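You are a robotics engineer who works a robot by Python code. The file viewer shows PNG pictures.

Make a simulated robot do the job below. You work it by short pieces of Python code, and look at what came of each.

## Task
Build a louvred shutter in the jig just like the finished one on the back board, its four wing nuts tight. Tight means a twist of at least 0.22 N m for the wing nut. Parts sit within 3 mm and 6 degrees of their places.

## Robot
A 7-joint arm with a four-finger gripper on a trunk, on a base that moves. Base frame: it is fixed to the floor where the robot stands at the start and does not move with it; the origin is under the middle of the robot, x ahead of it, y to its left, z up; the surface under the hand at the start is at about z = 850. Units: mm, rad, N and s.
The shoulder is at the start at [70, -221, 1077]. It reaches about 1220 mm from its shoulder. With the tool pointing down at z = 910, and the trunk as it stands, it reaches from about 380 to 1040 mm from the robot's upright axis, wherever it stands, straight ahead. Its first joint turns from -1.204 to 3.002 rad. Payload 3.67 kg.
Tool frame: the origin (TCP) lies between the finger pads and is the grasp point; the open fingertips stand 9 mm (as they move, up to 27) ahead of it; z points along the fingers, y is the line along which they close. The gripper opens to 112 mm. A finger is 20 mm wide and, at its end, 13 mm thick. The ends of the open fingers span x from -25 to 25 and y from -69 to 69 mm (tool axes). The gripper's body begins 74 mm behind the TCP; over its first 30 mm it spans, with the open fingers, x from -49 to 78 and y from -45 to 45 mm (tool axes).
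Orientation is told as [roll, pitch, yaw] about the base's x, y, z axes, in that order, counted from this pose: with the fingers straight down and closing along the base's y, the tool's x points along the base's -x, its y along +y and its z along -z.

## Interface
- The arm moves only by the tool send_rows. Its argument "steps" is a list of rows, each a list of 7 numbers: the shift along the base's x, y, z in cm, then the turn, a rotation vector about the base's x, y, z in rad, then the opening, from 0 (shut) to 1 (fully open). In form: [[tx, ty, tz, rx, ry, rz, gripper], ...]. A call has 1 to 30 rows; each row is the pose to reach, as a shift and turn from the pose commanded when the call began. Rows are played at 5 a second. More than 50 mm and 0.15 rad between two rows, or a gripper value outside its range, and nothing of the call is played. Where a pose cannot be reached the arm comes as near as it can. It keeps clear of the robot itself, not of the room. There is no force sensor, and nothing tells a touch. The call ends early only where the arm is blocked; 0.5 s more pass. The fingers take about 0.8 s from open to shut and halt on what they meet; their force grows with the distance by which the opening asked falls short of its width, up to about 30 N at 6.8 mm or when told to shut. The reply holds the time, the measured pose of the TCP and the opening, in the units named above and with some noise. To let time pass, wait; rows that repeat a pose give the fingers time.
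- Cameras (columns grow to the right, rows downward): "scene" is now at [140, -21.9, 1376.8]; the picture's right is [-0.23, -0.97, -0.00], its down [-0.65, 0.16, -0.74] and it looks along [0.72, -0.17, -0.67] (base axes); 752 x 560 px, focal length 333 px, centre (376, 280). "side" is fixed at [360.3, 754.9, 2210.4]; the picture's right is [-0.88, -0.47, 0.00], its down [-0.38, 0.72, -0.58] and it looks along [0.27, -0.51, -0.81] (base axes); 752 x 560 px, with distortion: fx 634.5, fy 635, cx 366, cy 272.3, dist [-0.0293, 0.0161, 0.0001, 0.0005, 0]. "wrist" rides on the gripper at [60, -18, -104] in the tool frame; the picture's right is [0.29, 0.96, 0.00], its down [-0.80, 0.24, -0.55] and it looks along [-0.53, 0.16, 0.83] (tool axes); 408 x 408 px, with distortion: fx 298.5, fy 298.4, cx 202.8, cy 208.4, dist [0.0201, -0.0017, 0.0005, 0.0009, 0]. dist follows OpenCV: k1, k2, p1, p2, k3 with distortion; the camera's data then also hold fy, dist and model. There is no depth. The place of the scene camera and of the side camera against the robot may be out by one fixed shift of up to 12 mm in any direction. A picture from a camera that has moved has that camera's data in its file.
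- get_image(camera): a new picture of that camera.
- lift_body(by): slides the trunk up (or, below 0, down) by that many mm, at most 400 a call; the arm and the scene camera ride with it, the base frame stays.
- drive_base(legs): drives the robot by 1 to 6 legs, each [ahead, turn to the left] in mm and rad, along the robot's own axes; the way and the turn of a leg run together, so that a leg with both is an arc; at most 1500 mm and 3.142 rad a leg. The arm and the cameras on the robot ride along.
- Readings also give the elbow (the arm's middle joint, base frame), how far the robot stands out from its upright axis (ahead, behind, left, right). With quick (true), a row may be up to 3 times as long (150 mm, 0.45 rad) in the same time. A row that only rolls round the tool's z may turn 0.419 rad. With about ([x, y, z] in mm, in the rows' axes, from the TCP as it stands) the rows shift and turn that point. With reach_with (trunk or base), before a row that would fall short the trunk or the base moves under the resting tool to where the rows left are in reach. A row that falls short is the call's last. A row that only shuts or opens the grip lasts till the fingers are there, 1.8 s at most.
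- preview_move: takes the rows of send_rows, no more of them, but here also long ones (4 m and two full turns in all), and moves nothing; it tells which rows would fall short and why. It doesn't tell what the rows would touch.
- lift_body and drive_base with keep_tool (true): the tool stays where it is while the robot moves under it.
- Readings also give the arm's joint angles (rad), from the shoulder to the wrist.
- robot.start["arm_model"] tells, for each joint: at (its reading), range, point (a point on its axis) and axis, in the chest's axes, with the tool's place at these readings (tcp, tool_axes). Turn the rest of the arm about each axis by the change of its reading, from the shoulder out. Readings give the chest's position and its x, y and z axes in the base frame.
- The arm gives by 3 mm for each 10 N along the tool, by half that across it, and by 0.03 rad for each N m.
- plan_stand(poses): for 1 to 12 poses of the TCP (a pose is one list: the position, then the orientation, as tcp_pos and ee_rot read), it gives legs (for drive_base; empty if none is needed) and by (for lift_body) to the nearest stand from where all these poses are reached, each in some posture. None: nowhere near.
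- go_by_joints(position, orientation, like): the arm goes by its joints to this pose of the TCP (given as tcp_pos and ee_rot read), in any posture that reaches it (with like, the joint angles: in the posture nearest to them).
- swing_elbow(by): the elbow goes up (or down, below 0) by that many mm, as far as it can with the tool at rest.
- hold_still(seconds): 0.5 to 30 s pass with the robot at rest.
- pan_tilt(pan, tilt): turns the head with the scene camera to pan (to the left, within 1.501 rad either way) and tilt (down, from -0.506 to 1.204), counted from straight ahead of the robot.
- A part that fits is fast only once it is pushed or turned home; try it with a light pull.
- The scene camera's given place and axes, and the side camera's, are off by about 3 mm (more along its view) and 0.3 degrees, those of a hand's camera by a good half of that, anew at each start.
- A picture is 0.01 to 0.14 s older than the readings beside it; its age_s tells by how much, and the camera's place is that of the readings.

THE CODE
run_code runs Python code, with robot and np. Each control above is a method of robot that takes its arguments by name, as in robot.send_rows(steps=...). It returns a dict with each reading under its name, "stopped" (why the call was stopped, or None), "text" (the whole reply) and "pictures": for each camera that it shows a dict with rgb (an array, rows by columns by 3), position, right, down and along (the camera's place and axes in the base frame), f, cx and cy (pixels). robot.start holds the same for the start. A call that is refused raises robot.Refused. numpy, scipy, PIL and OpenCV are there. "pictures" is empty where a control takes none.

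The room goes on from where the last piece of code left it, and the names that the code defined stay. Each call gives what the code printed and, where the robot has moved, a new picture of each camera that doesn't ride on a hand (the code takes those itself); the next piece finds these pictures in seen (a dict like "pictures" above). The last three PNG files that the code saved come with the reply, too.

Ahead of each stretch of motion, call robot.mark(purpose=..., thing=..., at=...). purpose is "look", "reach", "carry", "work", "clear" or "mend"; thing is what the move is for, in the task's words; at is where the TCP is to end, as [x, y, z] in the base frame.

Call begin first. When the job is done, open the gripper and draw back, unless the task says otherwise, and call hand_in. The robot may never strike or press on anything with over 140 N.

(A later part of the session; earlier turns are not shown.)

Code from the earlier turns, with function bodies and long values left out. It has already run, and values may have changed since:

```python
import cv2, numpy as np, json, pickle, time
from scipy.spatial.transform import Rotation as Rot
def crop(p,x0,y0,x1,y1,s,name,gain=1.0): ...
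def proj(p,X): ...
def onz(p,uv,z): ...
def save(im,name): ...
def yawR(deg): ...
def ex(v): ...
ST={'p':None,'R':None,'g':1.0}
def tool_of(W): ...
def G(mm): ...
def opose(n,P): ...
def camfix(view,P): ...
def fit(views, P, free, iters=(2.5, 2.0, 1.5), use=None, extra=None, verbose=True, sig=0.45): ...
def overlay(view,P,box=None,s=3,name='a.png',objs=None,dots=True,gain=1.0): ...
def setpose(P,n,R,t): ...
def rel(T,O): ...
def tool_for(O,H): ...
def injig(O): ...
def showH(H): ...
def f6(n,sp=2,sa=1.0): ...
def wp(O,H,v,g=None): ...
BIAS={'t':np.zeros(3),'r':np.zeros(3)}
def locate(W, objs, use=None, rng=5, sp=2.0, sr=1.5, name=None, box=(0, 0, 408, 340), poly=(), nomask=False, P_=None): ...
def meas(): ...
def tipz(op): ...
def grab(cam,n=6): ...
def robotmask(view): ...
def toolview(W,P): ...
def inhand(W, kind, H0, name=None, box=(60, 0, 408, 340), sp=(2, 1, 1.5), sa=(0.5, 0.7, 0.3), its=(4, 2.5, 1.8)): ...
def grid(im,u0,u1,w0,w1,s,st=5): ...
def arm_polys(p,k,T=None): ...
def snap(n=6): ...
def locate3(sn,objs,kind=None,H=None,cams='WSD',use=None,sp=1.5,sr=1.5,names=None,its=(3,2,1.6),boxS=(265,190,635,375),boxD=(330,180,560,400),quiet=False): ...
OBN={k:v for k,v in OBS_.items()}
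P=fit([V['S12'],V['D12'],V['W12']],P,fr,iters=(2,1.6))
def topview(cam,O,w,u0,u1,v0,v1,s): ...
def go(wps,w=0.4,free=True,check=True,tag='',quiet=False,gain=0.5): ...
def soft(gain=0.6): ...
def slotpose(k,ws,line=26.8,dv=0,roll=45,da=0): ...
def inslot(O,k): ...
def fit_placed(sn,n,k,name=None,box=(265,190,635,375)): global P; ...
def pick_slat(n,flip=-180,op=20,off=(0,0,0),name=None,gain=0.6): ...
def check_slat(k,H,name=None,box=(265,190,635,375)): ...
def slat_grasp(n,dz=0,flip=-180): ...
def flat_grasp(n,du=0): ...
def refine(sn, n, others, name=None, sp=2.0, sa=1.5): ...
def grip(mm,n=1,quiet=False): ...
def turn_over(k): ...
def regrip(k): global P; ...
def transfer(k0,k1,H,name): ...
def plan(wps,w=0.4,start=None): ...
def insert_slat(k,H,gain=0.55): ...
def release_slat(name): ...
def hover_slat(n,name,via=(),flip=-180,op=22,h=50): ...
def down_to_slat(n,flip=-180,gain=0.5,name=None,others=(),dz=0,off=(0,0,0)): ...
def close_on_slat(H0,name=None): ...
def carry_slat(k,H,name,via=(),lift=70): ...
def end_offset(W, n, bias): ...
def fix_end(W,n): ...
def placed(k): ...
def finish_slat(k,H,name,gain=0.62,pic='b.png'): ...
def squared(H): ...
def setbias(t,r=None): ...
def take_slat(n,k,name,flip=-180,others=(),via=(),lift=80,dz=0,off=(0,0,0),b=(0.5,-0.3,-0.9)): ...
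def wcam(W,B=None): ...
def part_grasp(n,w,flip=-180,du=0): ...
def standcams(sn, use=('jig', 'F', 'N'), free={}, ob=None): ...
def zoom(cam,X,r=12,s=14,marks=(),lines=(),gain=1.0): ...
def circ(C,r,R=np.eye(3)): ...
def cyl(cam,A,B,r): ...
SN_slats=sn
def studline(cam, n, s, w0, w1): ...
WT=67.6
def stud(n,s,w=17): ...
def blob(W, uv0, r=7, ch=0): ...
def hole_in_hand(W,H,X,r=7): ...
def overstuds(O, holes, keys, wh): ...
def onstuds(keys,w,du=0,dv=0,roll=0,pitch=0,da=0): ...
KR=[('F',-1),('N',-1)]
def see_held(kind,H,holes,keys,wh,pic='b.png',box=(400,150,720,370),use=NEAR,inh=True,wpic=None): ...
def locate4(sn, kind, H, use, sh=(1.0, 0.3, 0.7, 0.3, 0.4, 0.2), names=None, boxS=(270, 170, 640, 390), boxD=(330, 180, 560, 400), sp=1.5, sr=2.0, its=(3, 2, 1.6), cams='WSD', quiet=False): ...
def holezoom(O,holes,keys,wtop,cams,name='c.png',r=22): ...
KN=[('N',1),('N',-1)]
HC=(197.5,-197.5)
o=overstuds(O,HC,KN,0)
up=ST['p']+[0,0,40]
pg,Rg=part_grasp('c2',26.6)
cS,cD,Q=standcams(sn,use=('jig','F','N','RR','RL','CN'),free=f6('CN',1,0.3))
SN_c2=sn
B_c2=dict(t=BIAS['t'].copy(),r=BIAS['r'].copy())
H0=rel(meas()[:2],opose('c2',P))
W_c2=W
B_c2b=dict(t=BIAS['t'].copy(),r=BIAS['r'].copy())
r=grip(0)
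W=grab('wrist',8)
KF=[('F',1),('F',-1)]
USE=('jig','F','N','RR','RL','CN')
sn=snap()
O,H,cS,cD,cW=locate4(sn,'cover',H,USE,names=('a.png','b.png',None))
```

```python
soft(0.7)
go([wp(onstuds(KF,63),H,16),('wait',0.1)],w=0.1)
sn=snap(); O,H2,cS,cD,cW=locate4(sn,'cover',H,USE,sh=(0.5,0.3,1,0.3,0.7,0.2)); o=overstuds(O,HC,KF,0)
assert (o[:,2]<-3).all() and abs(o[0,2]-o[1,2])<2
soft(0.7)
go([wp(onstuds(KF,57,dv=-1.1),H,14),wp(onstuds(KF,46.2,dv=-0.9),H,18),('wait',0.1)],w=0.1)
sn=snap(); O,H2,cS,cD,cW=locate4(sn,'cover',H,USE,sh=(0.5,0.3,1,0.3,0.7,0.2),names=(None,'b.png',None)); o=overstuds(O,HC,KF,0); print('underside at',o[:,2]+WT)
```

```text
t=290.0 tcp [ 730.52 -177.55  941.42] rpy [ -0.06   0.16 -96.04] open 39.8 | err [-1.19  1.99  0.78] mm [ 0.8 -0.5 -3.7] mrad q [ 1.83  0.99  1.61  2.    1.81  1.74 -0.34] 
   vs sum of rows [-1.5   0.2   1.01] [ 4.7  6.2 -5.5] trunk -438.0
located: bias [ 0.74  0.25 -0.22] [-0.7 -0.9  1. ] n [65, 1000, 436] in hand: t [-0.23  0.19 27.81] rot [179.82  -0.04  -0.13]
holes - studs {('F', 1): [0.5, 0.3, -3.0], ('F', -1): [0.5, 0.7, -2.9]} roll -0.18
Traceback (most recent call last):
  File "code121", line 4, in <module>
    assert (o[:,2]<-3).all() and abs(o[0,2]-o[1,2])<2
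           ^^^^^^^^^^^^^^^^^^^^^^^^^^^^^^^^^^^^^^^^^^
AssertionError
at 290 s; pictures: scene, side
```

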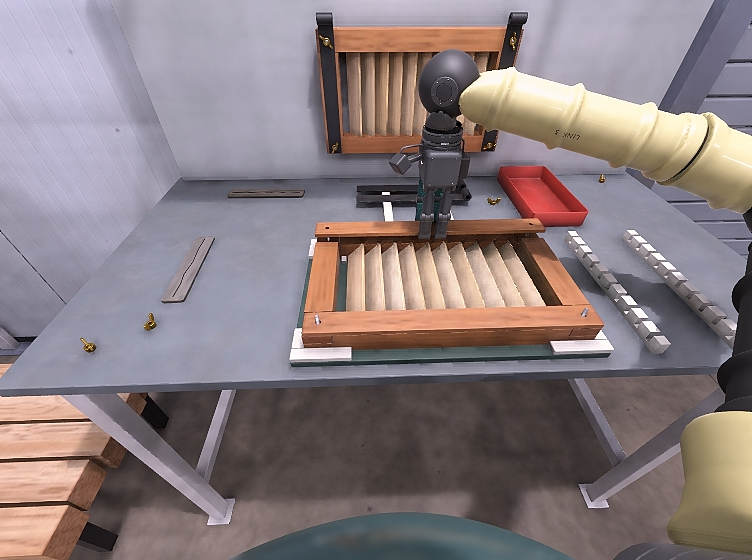

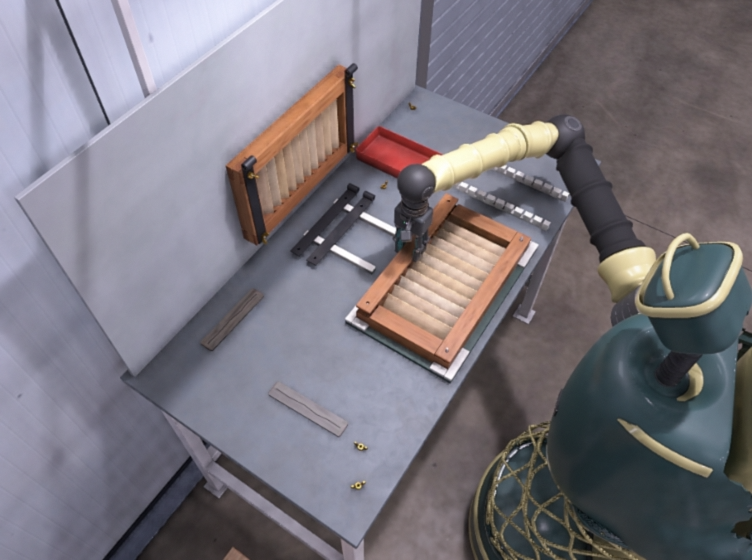

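```python
soft(0.7)
go([wp(onstuds(KF,57,dv=-1.1),H,14),wp(onstuds(KF,46.0,dv=-0.9),H,18),('wait',0.1)],w=0.1)
sn=snap(); O,H2,cS,cD,cW=locate4(sn,'cover',H,USE,sh=(0.5,0.3,1,0.3,0.7,0.2),names=(None,'b.png',None)); o=overstuds(O,HC,KF,0); print('underside at',o[:,2]+WT)
cS,cD,Q=standcams(sn,use=USE)
X=np.array([975,-200,866.])
save(np.vstack([zoom(cS,X,r=66,s=10,gain=1.5)[430:830],zoom(cD,X,r=66,s=10,gain=1.5)[200:1100]]),'c.png')
```

```text
t=291.6 tcp [ 732.5  -180.66  924.32] rpy [ -0.19  -0.05 -95.83] open 39.8 | err [-0.11 -1.03  0.68] mm [-2.7  2.2 -0. ] mrad q [ 1.82  1.    1.59  2.    1.79  1.72 -0.34] 
   vs sum of rows [-1.43 -1.03  1.31] [ 2.4  8.7 -4.9] trunk -438.0
located: bias [ 0.79  1.05 -0.34] [ 0.3 -0.1  0.7] n [202, 952, 370] in hand: t [-0.12  0.09 28.05] rot [179.87  -0.06  -0.06]
holes - studs {('F', 1): [-0.2, -0.9, -21.1], ('F', -1): [-0.2, -0.7, -20.7]} roll 0.12
underside at [46.55 46.93]
at 292 s; pictures: scene, side, b.png, c.png
```

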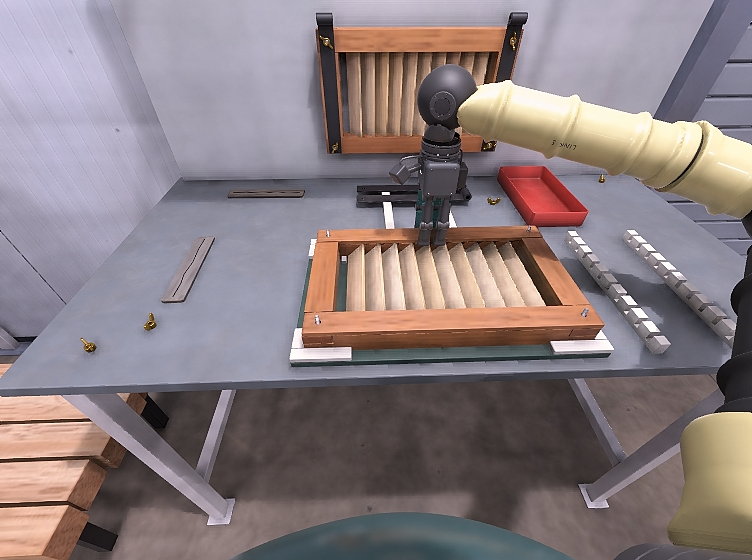

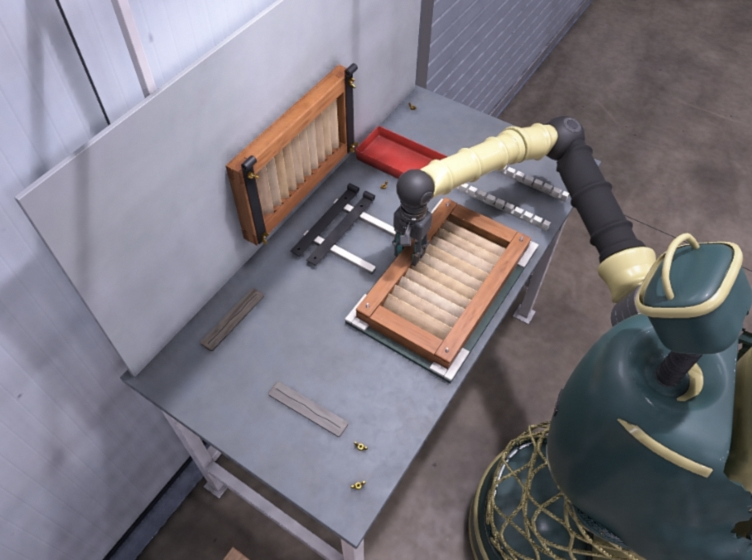

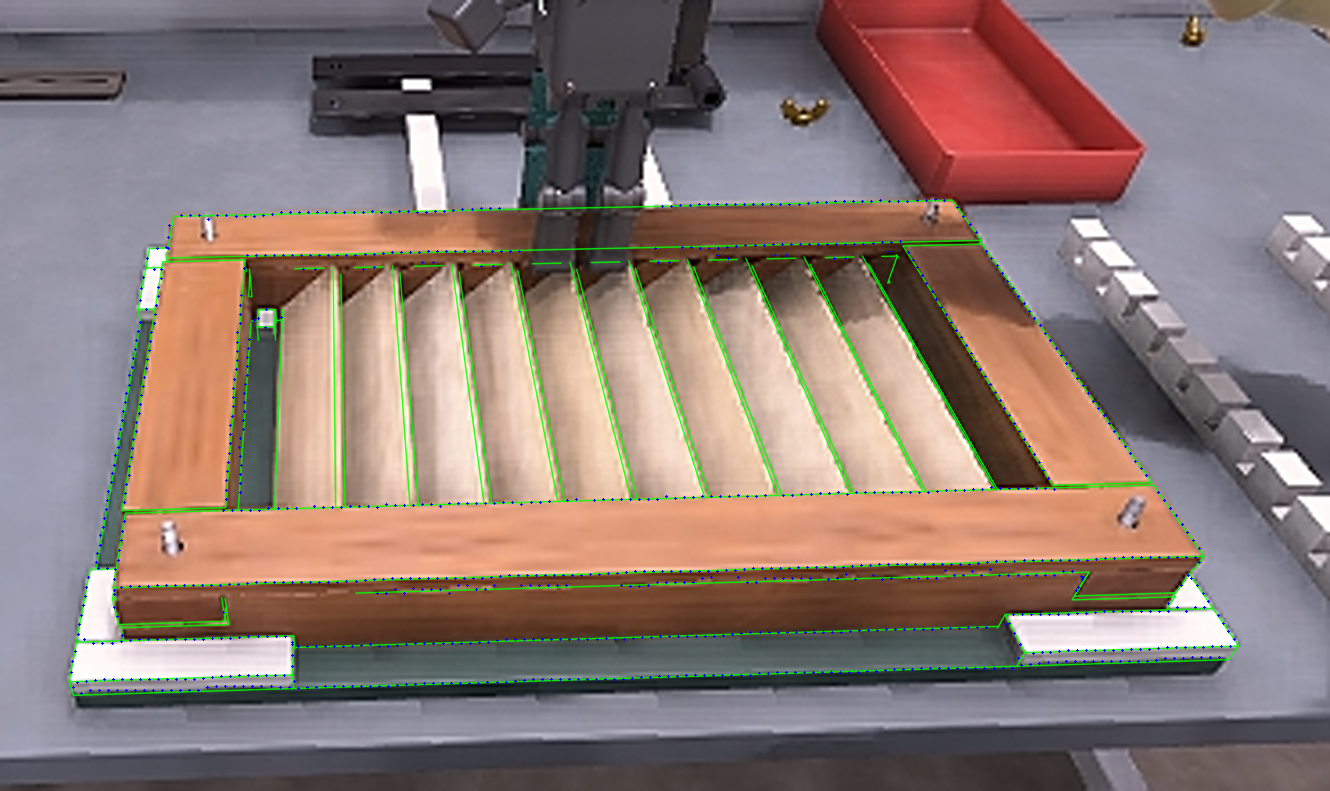

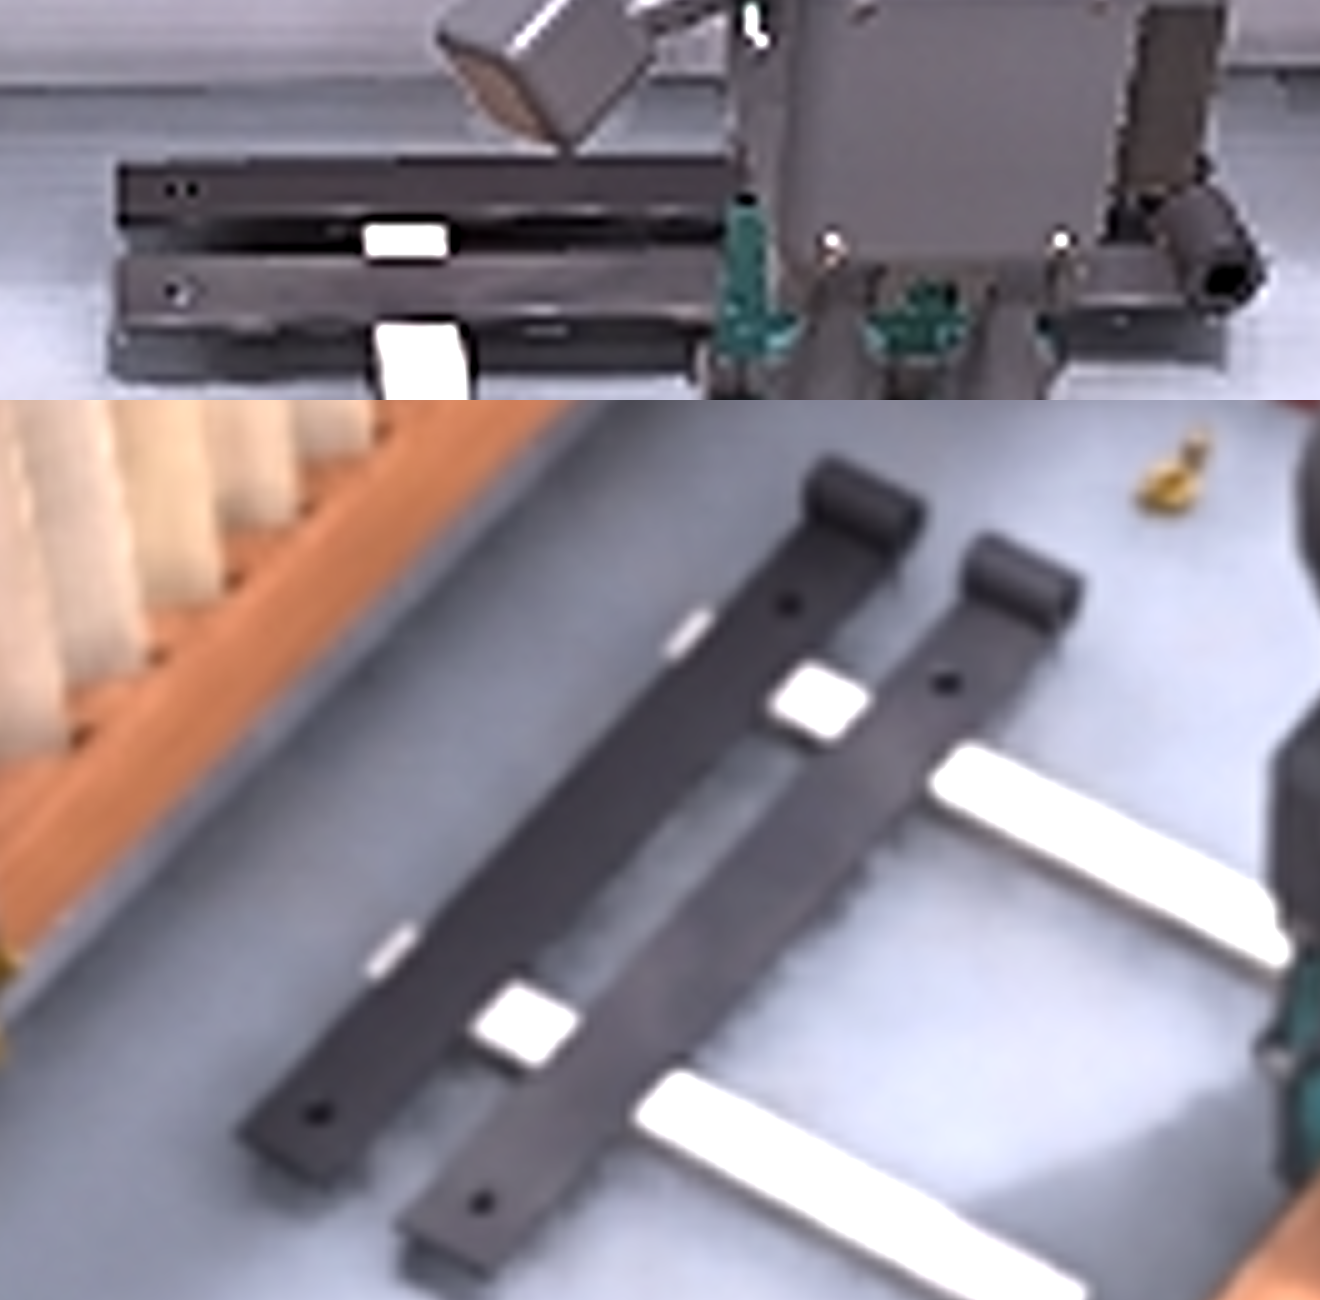

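```python
sn['S']=grab('scene',10); sn['D']=grab('side',10)
Q=dict(P); Q.update(hA=130.,hB=152.,hW=34.,hT=4.)
for n,(x,y) in (('h1',(946.5,-183)),('h2',(999.5,-188))):
    Q.update({n+'.x':x,n+'.y':y,n+'.z':14.6,n+'.a':-95.8,n+'.r':0,n+'.p':0})
ob={k:v for k,v in OBN.items()}; ob.update(h1='strap',h2='strap')
def asview(W,B,Q,id):
    p,R=tool_of(W)
    for i in range(3): Q[id+'_%d'%i]=(R.T@B['t'])[i]; Q[id+'_%d'%(i+3)]=0
    return dict(p=W,k='W',id=id,objs=ob,use=['h1','h2'])
v1=asview(SN_c2['W'],B_c2,Q,'wa'); v2=asview(W_c2,B_c2b,Q,'wb')
vs=dict(p=sn['S'],k='T',objs=ob,poly=sn['pS'],use=['h1','h2']); vd=dict(p=sn['D'],k='D',objs=ob,poly=sn['pD'],use=['h1','h2'])
overlay(v1,Q,(180,0,408,340),3,'a.png',gain=1.6); overlay(vd,Q,(280,175,390,275),10,'b.png',gain=1.5); overlay(dict(p=SN_slats['S'],k='T',objs=ob),Q,(340,170,480,215),9,'c.png',gain=1.6)
```

```text
at 292 s; pictures: a.png, b.png, c.png
```

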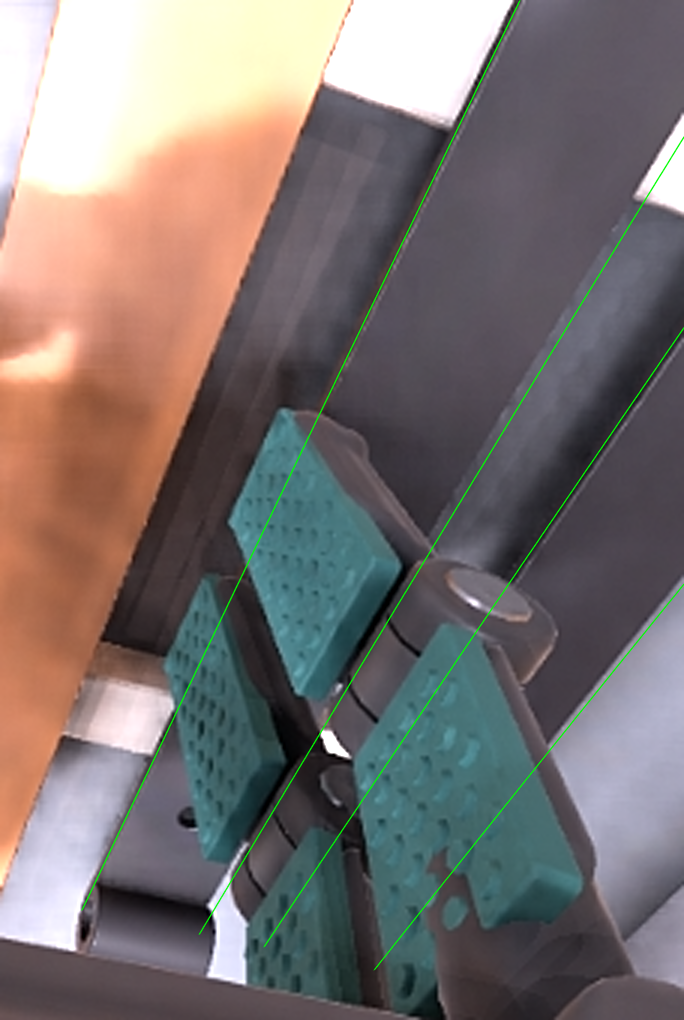

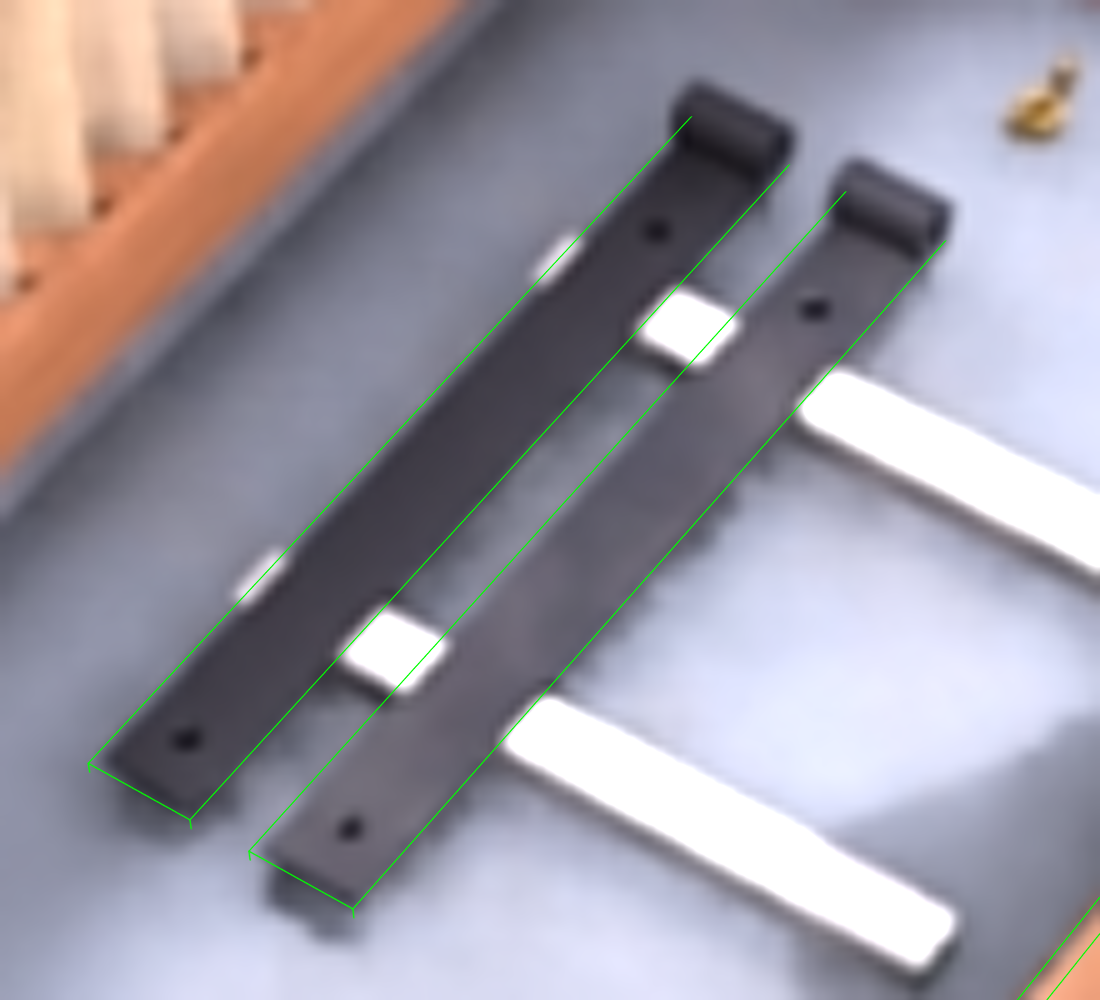

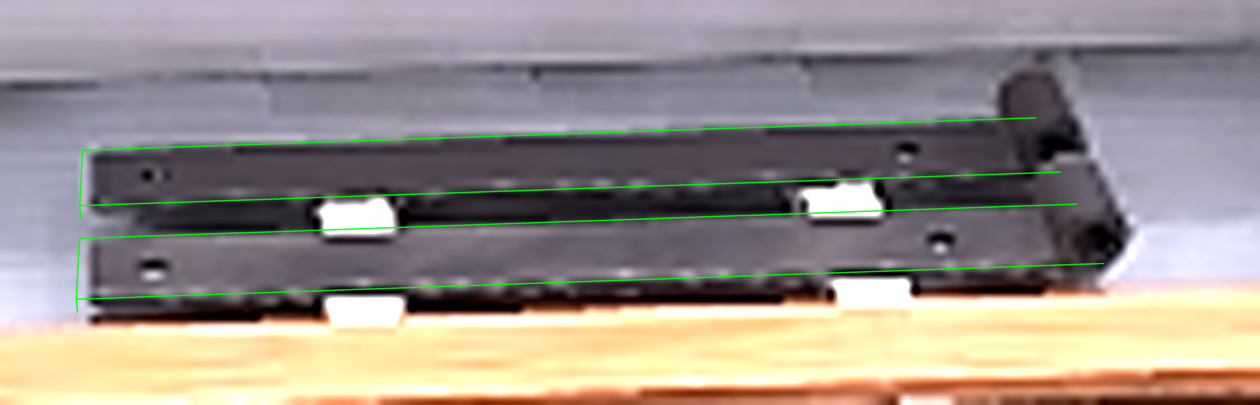

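```python
Q.update(hW=31.,hT=3.,hA=128.,hB=140.); Q['h1.x']-=1.0; Q['h1.y']-=1.5; Q['h2.y']-=0.5
fr={'hW':(None,2),'hT':(None,1),'hA':(128,0.01)}
for n in('h1','h2'): fr.update({n+'.x':(None,2),n+'.y':(None,2),n+'.a':(None,0.3)})
Q=fit([v1,v2,vs,vd],Q,fr,iters=(3,2.5,2,1.6))
cS,cD,_=standcams(sn,use=USE); cS0=camfix(dict(p=SN_slats['S'],k='T'),P); cW=camfix(v1,Q)
for n in('h1','h2'):
    Ro,to=opose(n,Q)
    for x in(-110,110):
        out=[]
        for c_ in(cD,cS0)+((cW,) if (n,x)==('h1',110) else ()):
            X=to+Ro@[x,0,Q['hT']]; uv,ar=blob(c_,np.ravel(proj(c_,X[None])),2 if c_ is not cW else 4); out.append(np.round((Ro.T@(np.ravel(onz(c_,uv,X[2]))-to))[:2],1))
        print(n,x,out)
overlay(v1,Q,(180,0,408,340),3,'a.png',gain=1.6)
save(np.hstack([crop(SN_slats['S'],290,0,530,170,3,None) if False else cv2.resize(np.clip(SN_slats['S']['rgb'][0:200,290:530],0,255).astype(np.uint8),None,fx=3,fy=3,interpolation=cv2.INTER_CUBIC),cv2.resize(np.clip(sn['D']['rgb'][55:255,215:375],0,255).astype(np.uint8),None,fx=3,fy=3,interpolation=cv2.INTER_CUBIC)]),'b.png')
```

```text
views: [(142, 0.12), (97, 0.13), (42, 0.27), (114, 0.2)]
hW 31.52±0.09, hT 4.98±0.28, hA 128.00±0.01, h1.x 944.97±0.17, h1.y -184.54±0.64, h1.a -95.87±0.07, h2.x 998.56±0.28, h2.y -186.53±1.04, h2.a -95.72±0.16
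h1 -110 [array([-111.8,   -0. ]), array([-110.8,   -0.4])]
h1 110 [array([107.4,   0.4]), array([108. ,  -0.3]), array([109.1,  -1. ])]
h2 -110 [array([-108.2,    1.1]), array([-109.5,   -0.8])]
h2 110 [array([111.1,   1.1]), array([111.7,  -0.3])]
at 292 s; pictures: a.png, b.png
```

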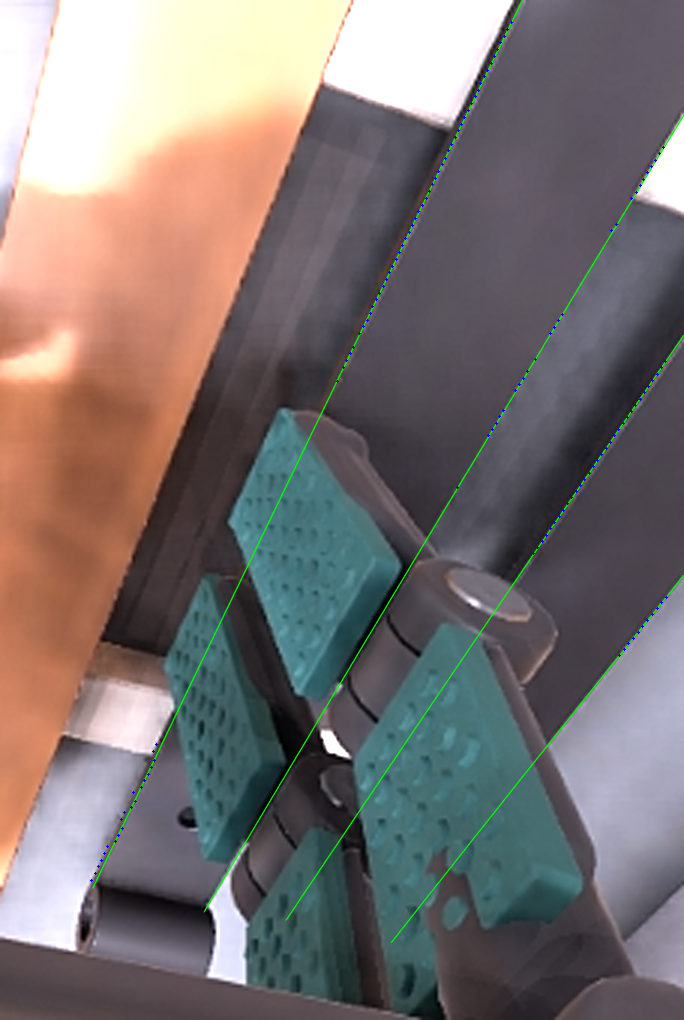

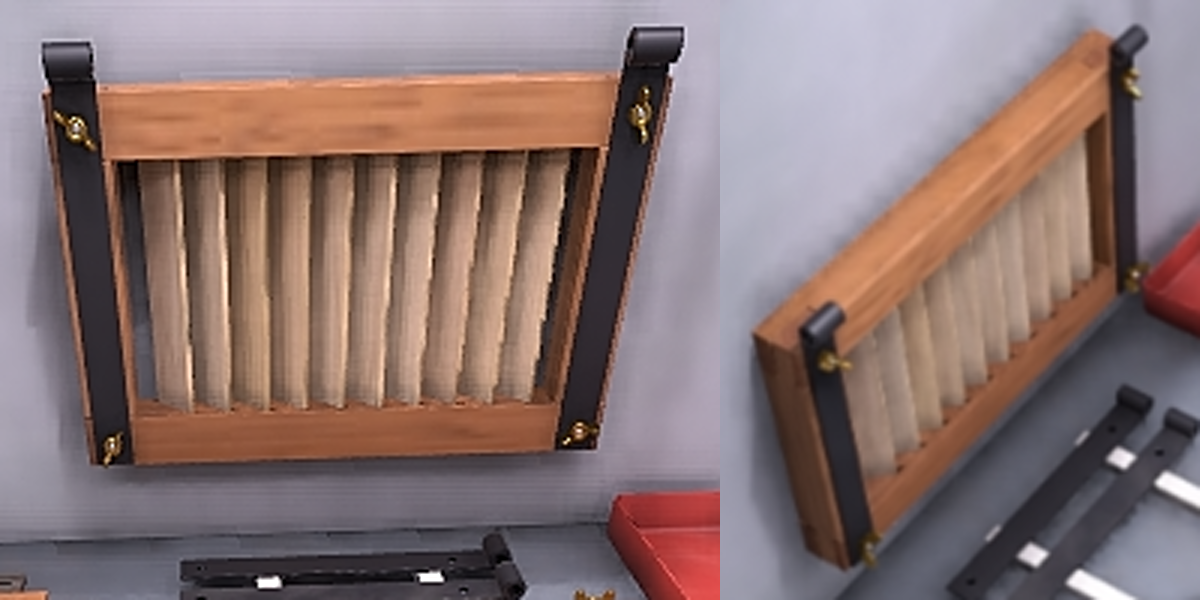

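```python
Rj,tj=opose('jig',P); cD0=camfix(dict(p=sn['D'],k='D'),P)
def tri2(c1,uv1,c2,uv2):
    A=[];b=[]
    for c_,uv in((c1,uv1),(c2,uv2)):
        d=np.ravel(onz(c_,uv,c_['position'][2]-100))-c_['position']; d/=np.linalg.norm(d); M=np.eye(3)-np.outer(d,d); A.append(M); b.append(M@c_['position'])
    return np.linalg.lstsq(np.vstack(A),np.concatenate(b),rcond=None)[0]
f=lambda x,y:(290+(x+.5)/3-.5,(y+.5)/3-.5); g=lambda x,y:(215+(x-720+.5)/3-.5,55+(y+.5)/3-.5)
for nm,a,b in(('TL nut',(76,130),(828,362)),('TR nut',(641,115),(1128,80)),('BL nut',(111,447),(868,548)),('BR nut',(579,433),(1134,277)),('TL corner',(43,96),(796,350)),('BL corner',(91,463),(846,571))):
    X=tri2(cS0,f(*a),cD0,g(*b)); print(nm,np.round(X,1),np.round(Rj.T@(X-tj),1))
P.update(hW=31.7,hT=4.6,hA=127.5,hB=140.)
for n,dx in(('h1',-1.3),('h2',0.9)):
    Ro,to=opose(n,Q); setpose(P,n,Ro,to+Ro[:,0]*dx); OBN[n]='strap'; print(n,injig(opose(n,P)))
```

```text
TL nut [1063.9  -15.  1177. ] [ 197.8 -424.1  327.6]
TR nut [1025.1 -410.1 1176.9] [-199.3 -425.4  327.5]
BL nut [1061.8  -13.6  958.2] [ 198.9 -421.8  108.7]
BR nut [1021.9 -407.5  956.6] [-197.  -421.8  107.2]
TL corner [1077.     3.3 1196.9] [ 217.3 -435.3  347.5]
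BL corner [1074.2    5.3  941. ] [ 219.  -432.3   91.6]
h1 (array([  18.38, -322.86,   14.6 ]), array([  0.  ,   0.  , 179.92]))
h2 (array([  19.61, -376.37,   14.6 ]), array([   0.  ,    0.  , -179.93]))
at 292 s; pictures: none, as the robot has not moved
```

```python
robot.mark(purpose='clear',thing='far cover strip',at=(ST['p']+[0,0,25]).tolist())
grip(49,quiet=True)
setpose(P,'CF',*onstuds(KF,46.4,du=-0.2,dv=-0.7)); OBN['CF']='cover'; USE=('jig','F','N','RR','RL','CN','CF')
setbias((-0.3,0.7,0.6))
pg,Rg=part_grasp('h1',23.4,flip=0,du=25)
robot.mark(purpose='reach',thing='right hinge strap',at=pg.tolist())
go([(ST['p']+[0,0,18],None,None,90),(ST['p']+[25,-2,35],None,None,150),(pg+[-25,3,62],Rg,G(41),200),(pg+[0,0,33],Rg,None,90),('wait',0.1)])
sn=snap(); Q=locate3(sn,OBN,use=USE+('h1','h2'),names=('a.png','b.png',None),boxS=(270,130,640,390)); Hh=rel(meas()[:2],opose('h1',P)); showH(Hh)
hole_in_hand(sn['W'],Hh,[110,0,P['hT']]);
cS,cD,Q=standcams(sn,use=USE,free=f6('CF',1,0.3)); print(injig(opose('CF',Q)))
```

```text
t=294.8 tcp [ 942.15 -207.69  919.55] rpy [ -0.01   0.15 -95.95] open 40.4 | err [-0.4   0.43 -0.86] mm [ 2.5 -0.1 -1.4] mrad q [ 1.76  0.78  1.57  1.43  1.69  1.72 -0.71] 
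   vs sum of rows [-1.77 -0.36 -0.11] [ 6.9  5.5 -5.3] trunk -438.0
located: bias [-0.14  0.62 -0.41] mrad [-0.2 -0.2  0.1] n [244, 1082, 443] sd [1.5  0.24 0.29 1.46 1.45 1.03]
in hand: t [24.54  0.24 54.59] rot [180.     0.13 179.92]
hole seen off the model by [ 1.13 -0.32 -0.  ] area 26
(array([   0.27, -110.91,   46.38]), array([-0.06,  0.04,  0.03]))
at 295 s; pictures: scene, side, a.png, b.png
```

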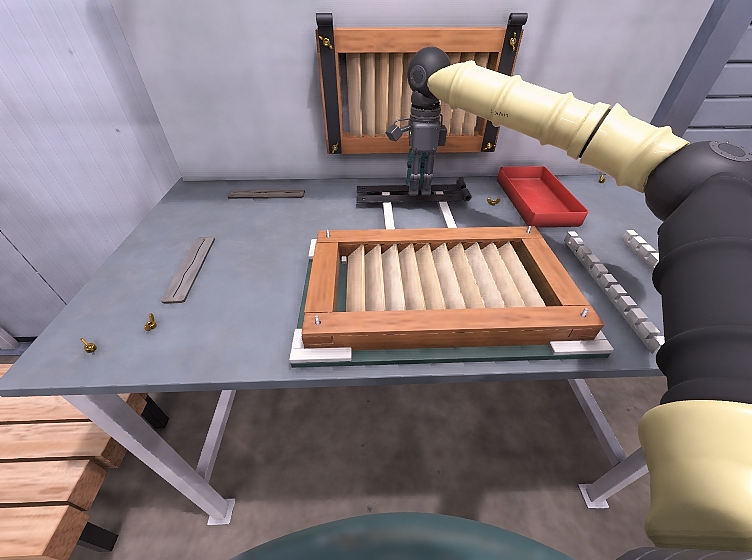

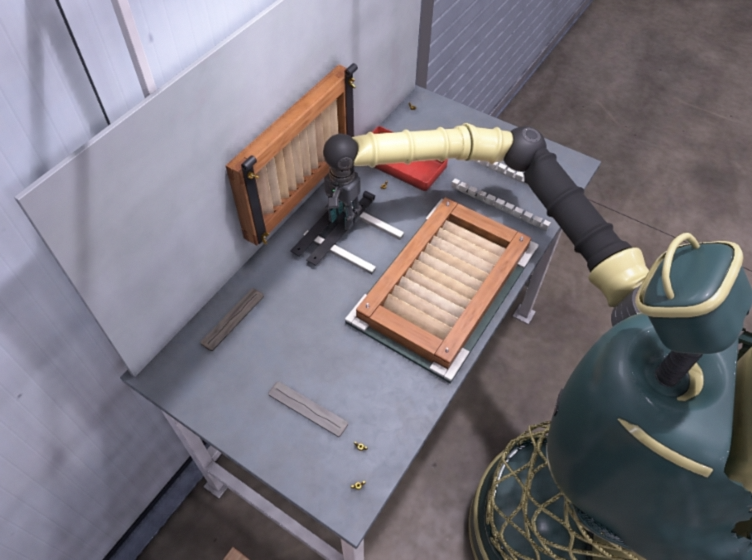

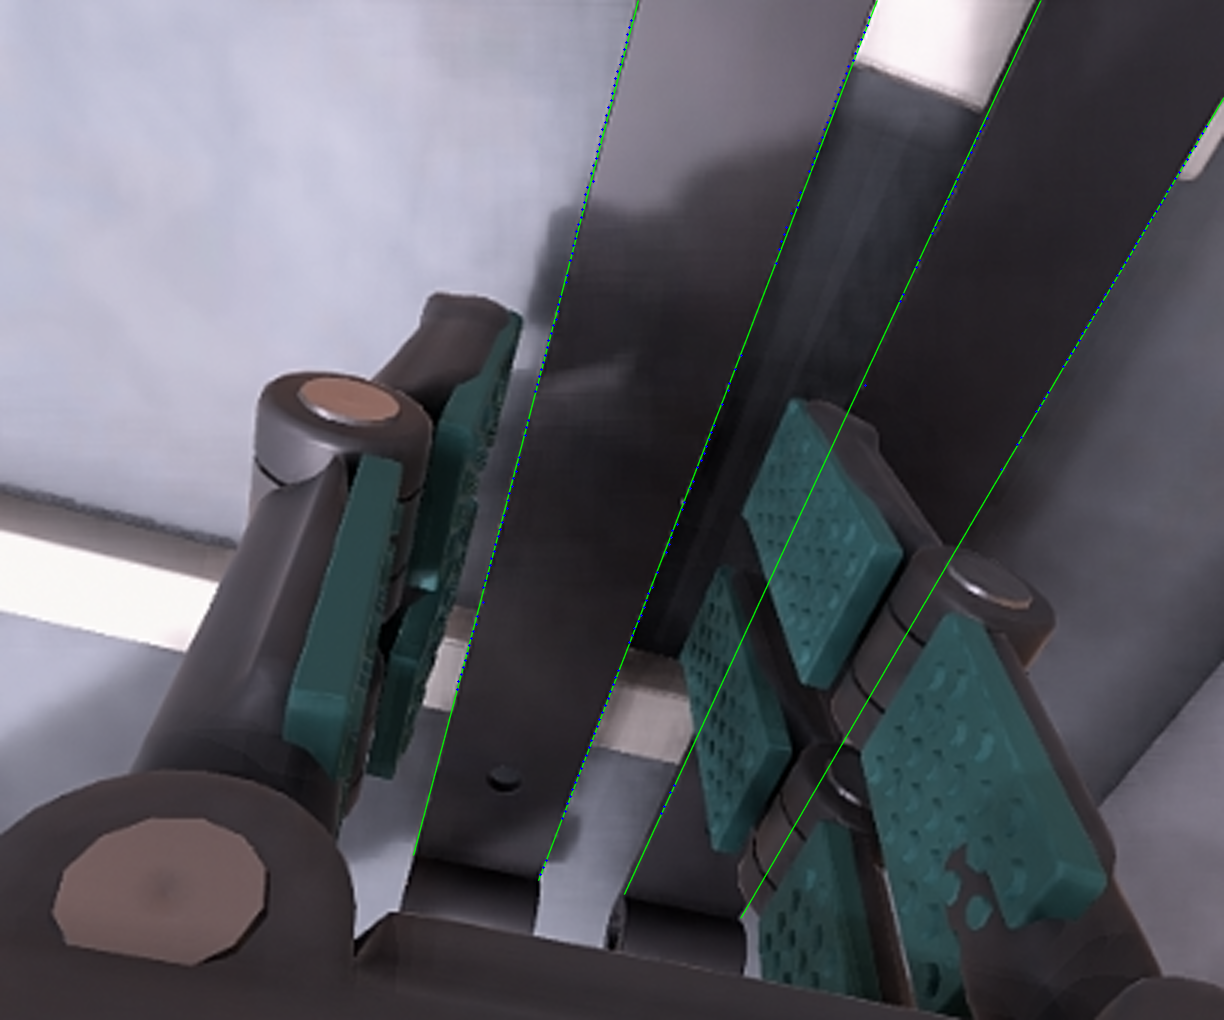

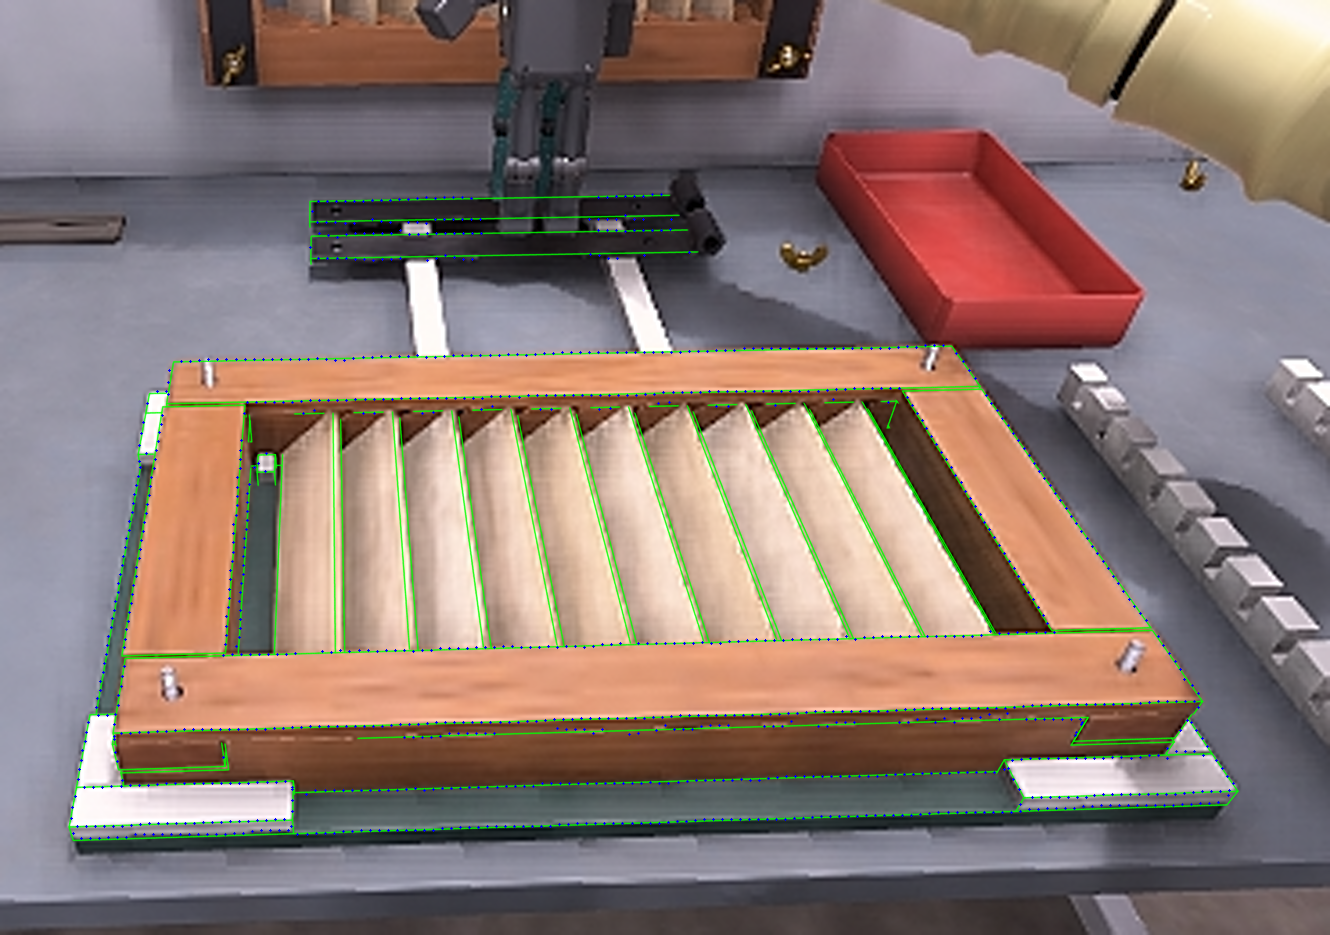

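```python
soft(0.75)
go([(pg+[0,0,15],Rg,None,55),(pg,Rg,None,35),('wait',0.1)],w=0.3)
W=grab('wrist',6); locate(W,OBN,use=['h1','h2'],rng=0,sp=1.0); H0=rel(meas()[:2],opose('h1',P)); showH(H0)
assert abs(H0[1][1])<2.5 and 21<H0[1][2]<25.3
r=grip(0); W=grab('wrist',12); 
H=inhand(W,'strap',(np.diag([-1.,1,-1]),np.array([H0[1][0],0,H0[1][2]])),None,sp=(0.05,0.4,1.0),sa=(0.4,0.4,0.3))
q=toolview(W,P); X=H[1]+H[0]@[110,0,P['hT']]
save(np.hstack([zoom(q,X,r=30,s=10,gain=2.2),zoom(q,X,r=30,s=10,gain=2.2,lines=[circ(X,4),circ(X+[0,0,P['hT']],4)])]),'a.png')
```

```text
t=296.4 tcp [ 942.85 -207.48  885.44] rpy [ -0.11  -0.39 -96.01] open 40.4 | err [ 0.3   0.64 -1.96] mm [-6.5  2.7 -2.4] mrad q [ 1.74  0.78  1.54  1.44  1.67  1.68 -0.71] 
   vs sum of rows [-1.41  0.19 -1.6 ] [-0.1  8.2 -7.4] trunk -438.0
located: bias [-0.1   0.53  1.89] mrad [-1.  -0.8  1. ] n 239 med 0.31
in hand: t [24.59 -0.28 23.55] rot [-179.93   -0.43  179.91]
t=297.0 tcp [ 943.26 -207.95  887.53] rpy [ -0.09  -0.42 -95.96] open 32.0 q [ 1.74  0.78  1.54  1.44  1.67  1.68 -0.71] 
n 97 in hand: t [24.59 -0.23 23.1 ] rot [-179.96   -0.11  179.99]
at 297 s; pictures: scene, side, a.png
```

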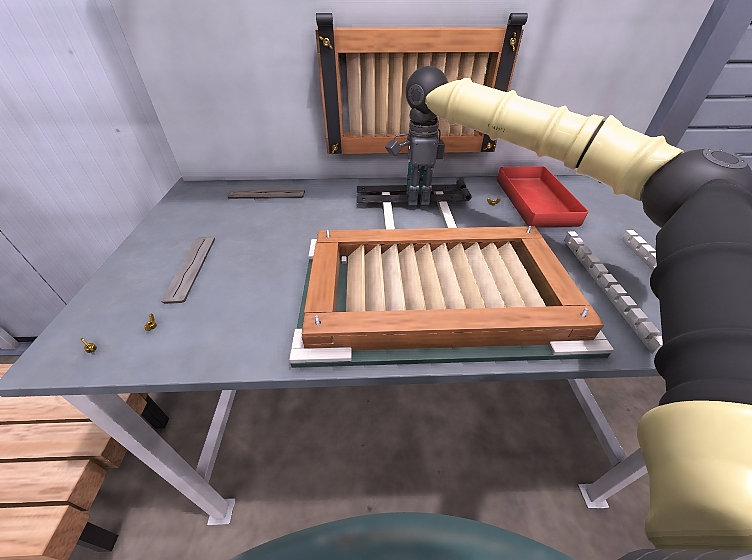

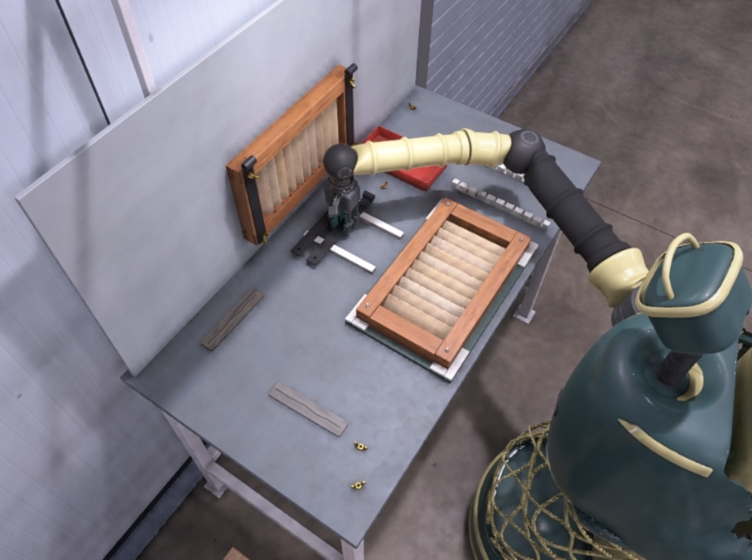

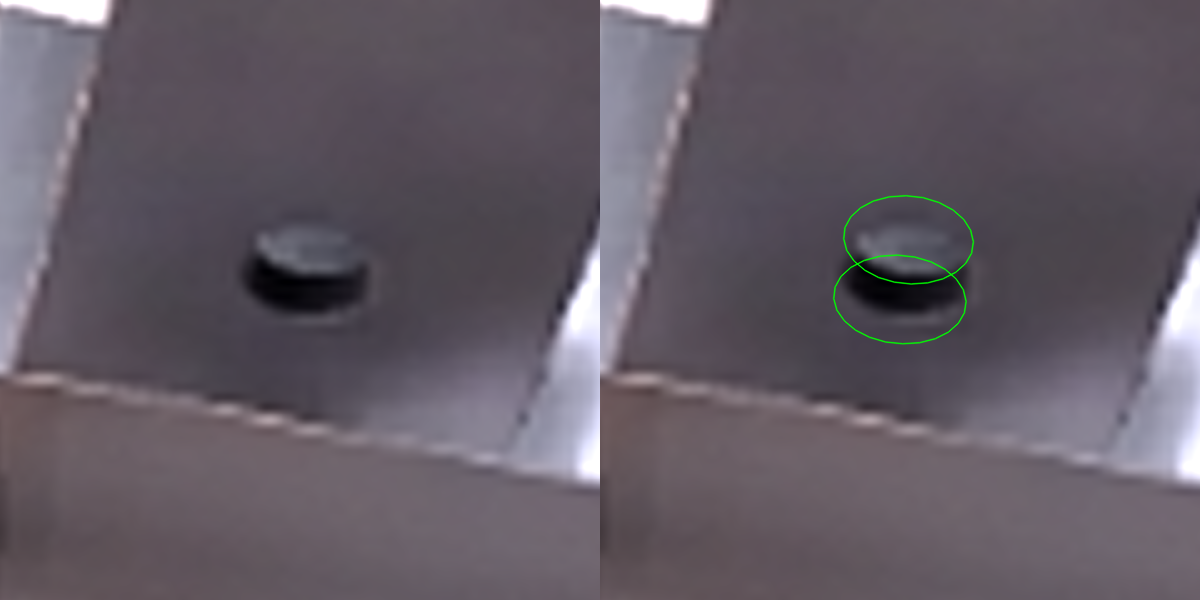

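```python
uvh=np.ravel(proj(q,X[None]))+[0.6,-3.1]
top=H[1][2]-P['hT']; P.update(hT=3.0,hW=32.0); P['h2.z']=15.0
H=inhand(W,'strap',(np.diag([-1.,1,-1]),np.array([H[1][0],0,top+3.6])),None,sp=(0.05,0.4,1.0),sa=(0.3,0.3,0.3))
X=H[1]+H[0]@[110,0,3]; d=np.ravel(onz(q,uvh,X[2]))-X; print('hole off',np.round(d,2))
H=(np.diag([-1.,1,-1]),np.array([H[1][0]+d[0],0.0,H[1][2]]));showH(H)
OBN.pop('h1'); ST['p']=ST['p']+0.6*(meas()[0]-ST['p']); setbias((1.0,1.0,0.5))
tp=tool_for(onstuds(KR,73),H); print(tp)
robot.mark(purpose='carry',thing='right hinge strap',at=tool_for(onstuds(KR,57.5),H)[0].tolist())
go([(ST['p']+[0,0,20],None,None,55),(ST['p']+[-25,0,65],None,None,120),(np.array([810,-270,968.]),yawR(-65),None,180),wp(onstuds(KR,92),H,170),wp(onstuds(KR,82),H,55),wp(onstuds(KR,73),H,35),('wait',0.2)],w=0.5)
sn=snap(10); O,H,cS,cD,cW=locate4(sn,'strap',H,USE,sh=(0.4,0.3,0.7,0.3,0.4,0.2),names=('a.png','b.png',None),boxS=(400,150,720,370)); overstuds(O,(110,-110),KR,0); holezoom(O,(110,-110),KR,3,(cS,cD))
```

```text
n 99 in hand: t [24.59 -0.1  22.34] rot [ 180.     -0.04 -179.97]
hole off [ 1.99 -0.22 -0.  ]
in hand: t [26.58  0.   22.34] rot [180.   0. 180.]
(array([ 628.79, -367.89,  944.75]), array([[-1. ,  0.1,  0. ],
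       [ 0.1,  1. ,  0. ],
       [ 0. ,  0. , -1. ]]))
t=301.5 tcp [ 628.67 -367.68  947.11] rpy [ 0.35  0.   -5.81] open 32.0 | err [-0.11  0.21  2.36] mm [ 6.2 -0.5 -2. ] mrad q [ 1.86  1.42  1.67  2.17  1.83  1.85 -2.15] 
   vs sum of rows [-1.43 -0.05  0.49] [ 0.8  5.6 -6.9] trunk -438.0
located: bias [ 0.65 -0.26  0.32] [1.8 1.  4.6] n [254, 980, 394] in hand: t [26.81  0.02 23.55] rot [-179.95   -0.08  179.93]
holes - studs {('F', -1): [-0.5, 0.7, 6.1], ('N', -1): [-1.4, 0.5, 6.7]} roll 0.50
at 302 s; pictures: scene, side, a.png, b.png, c.png
```

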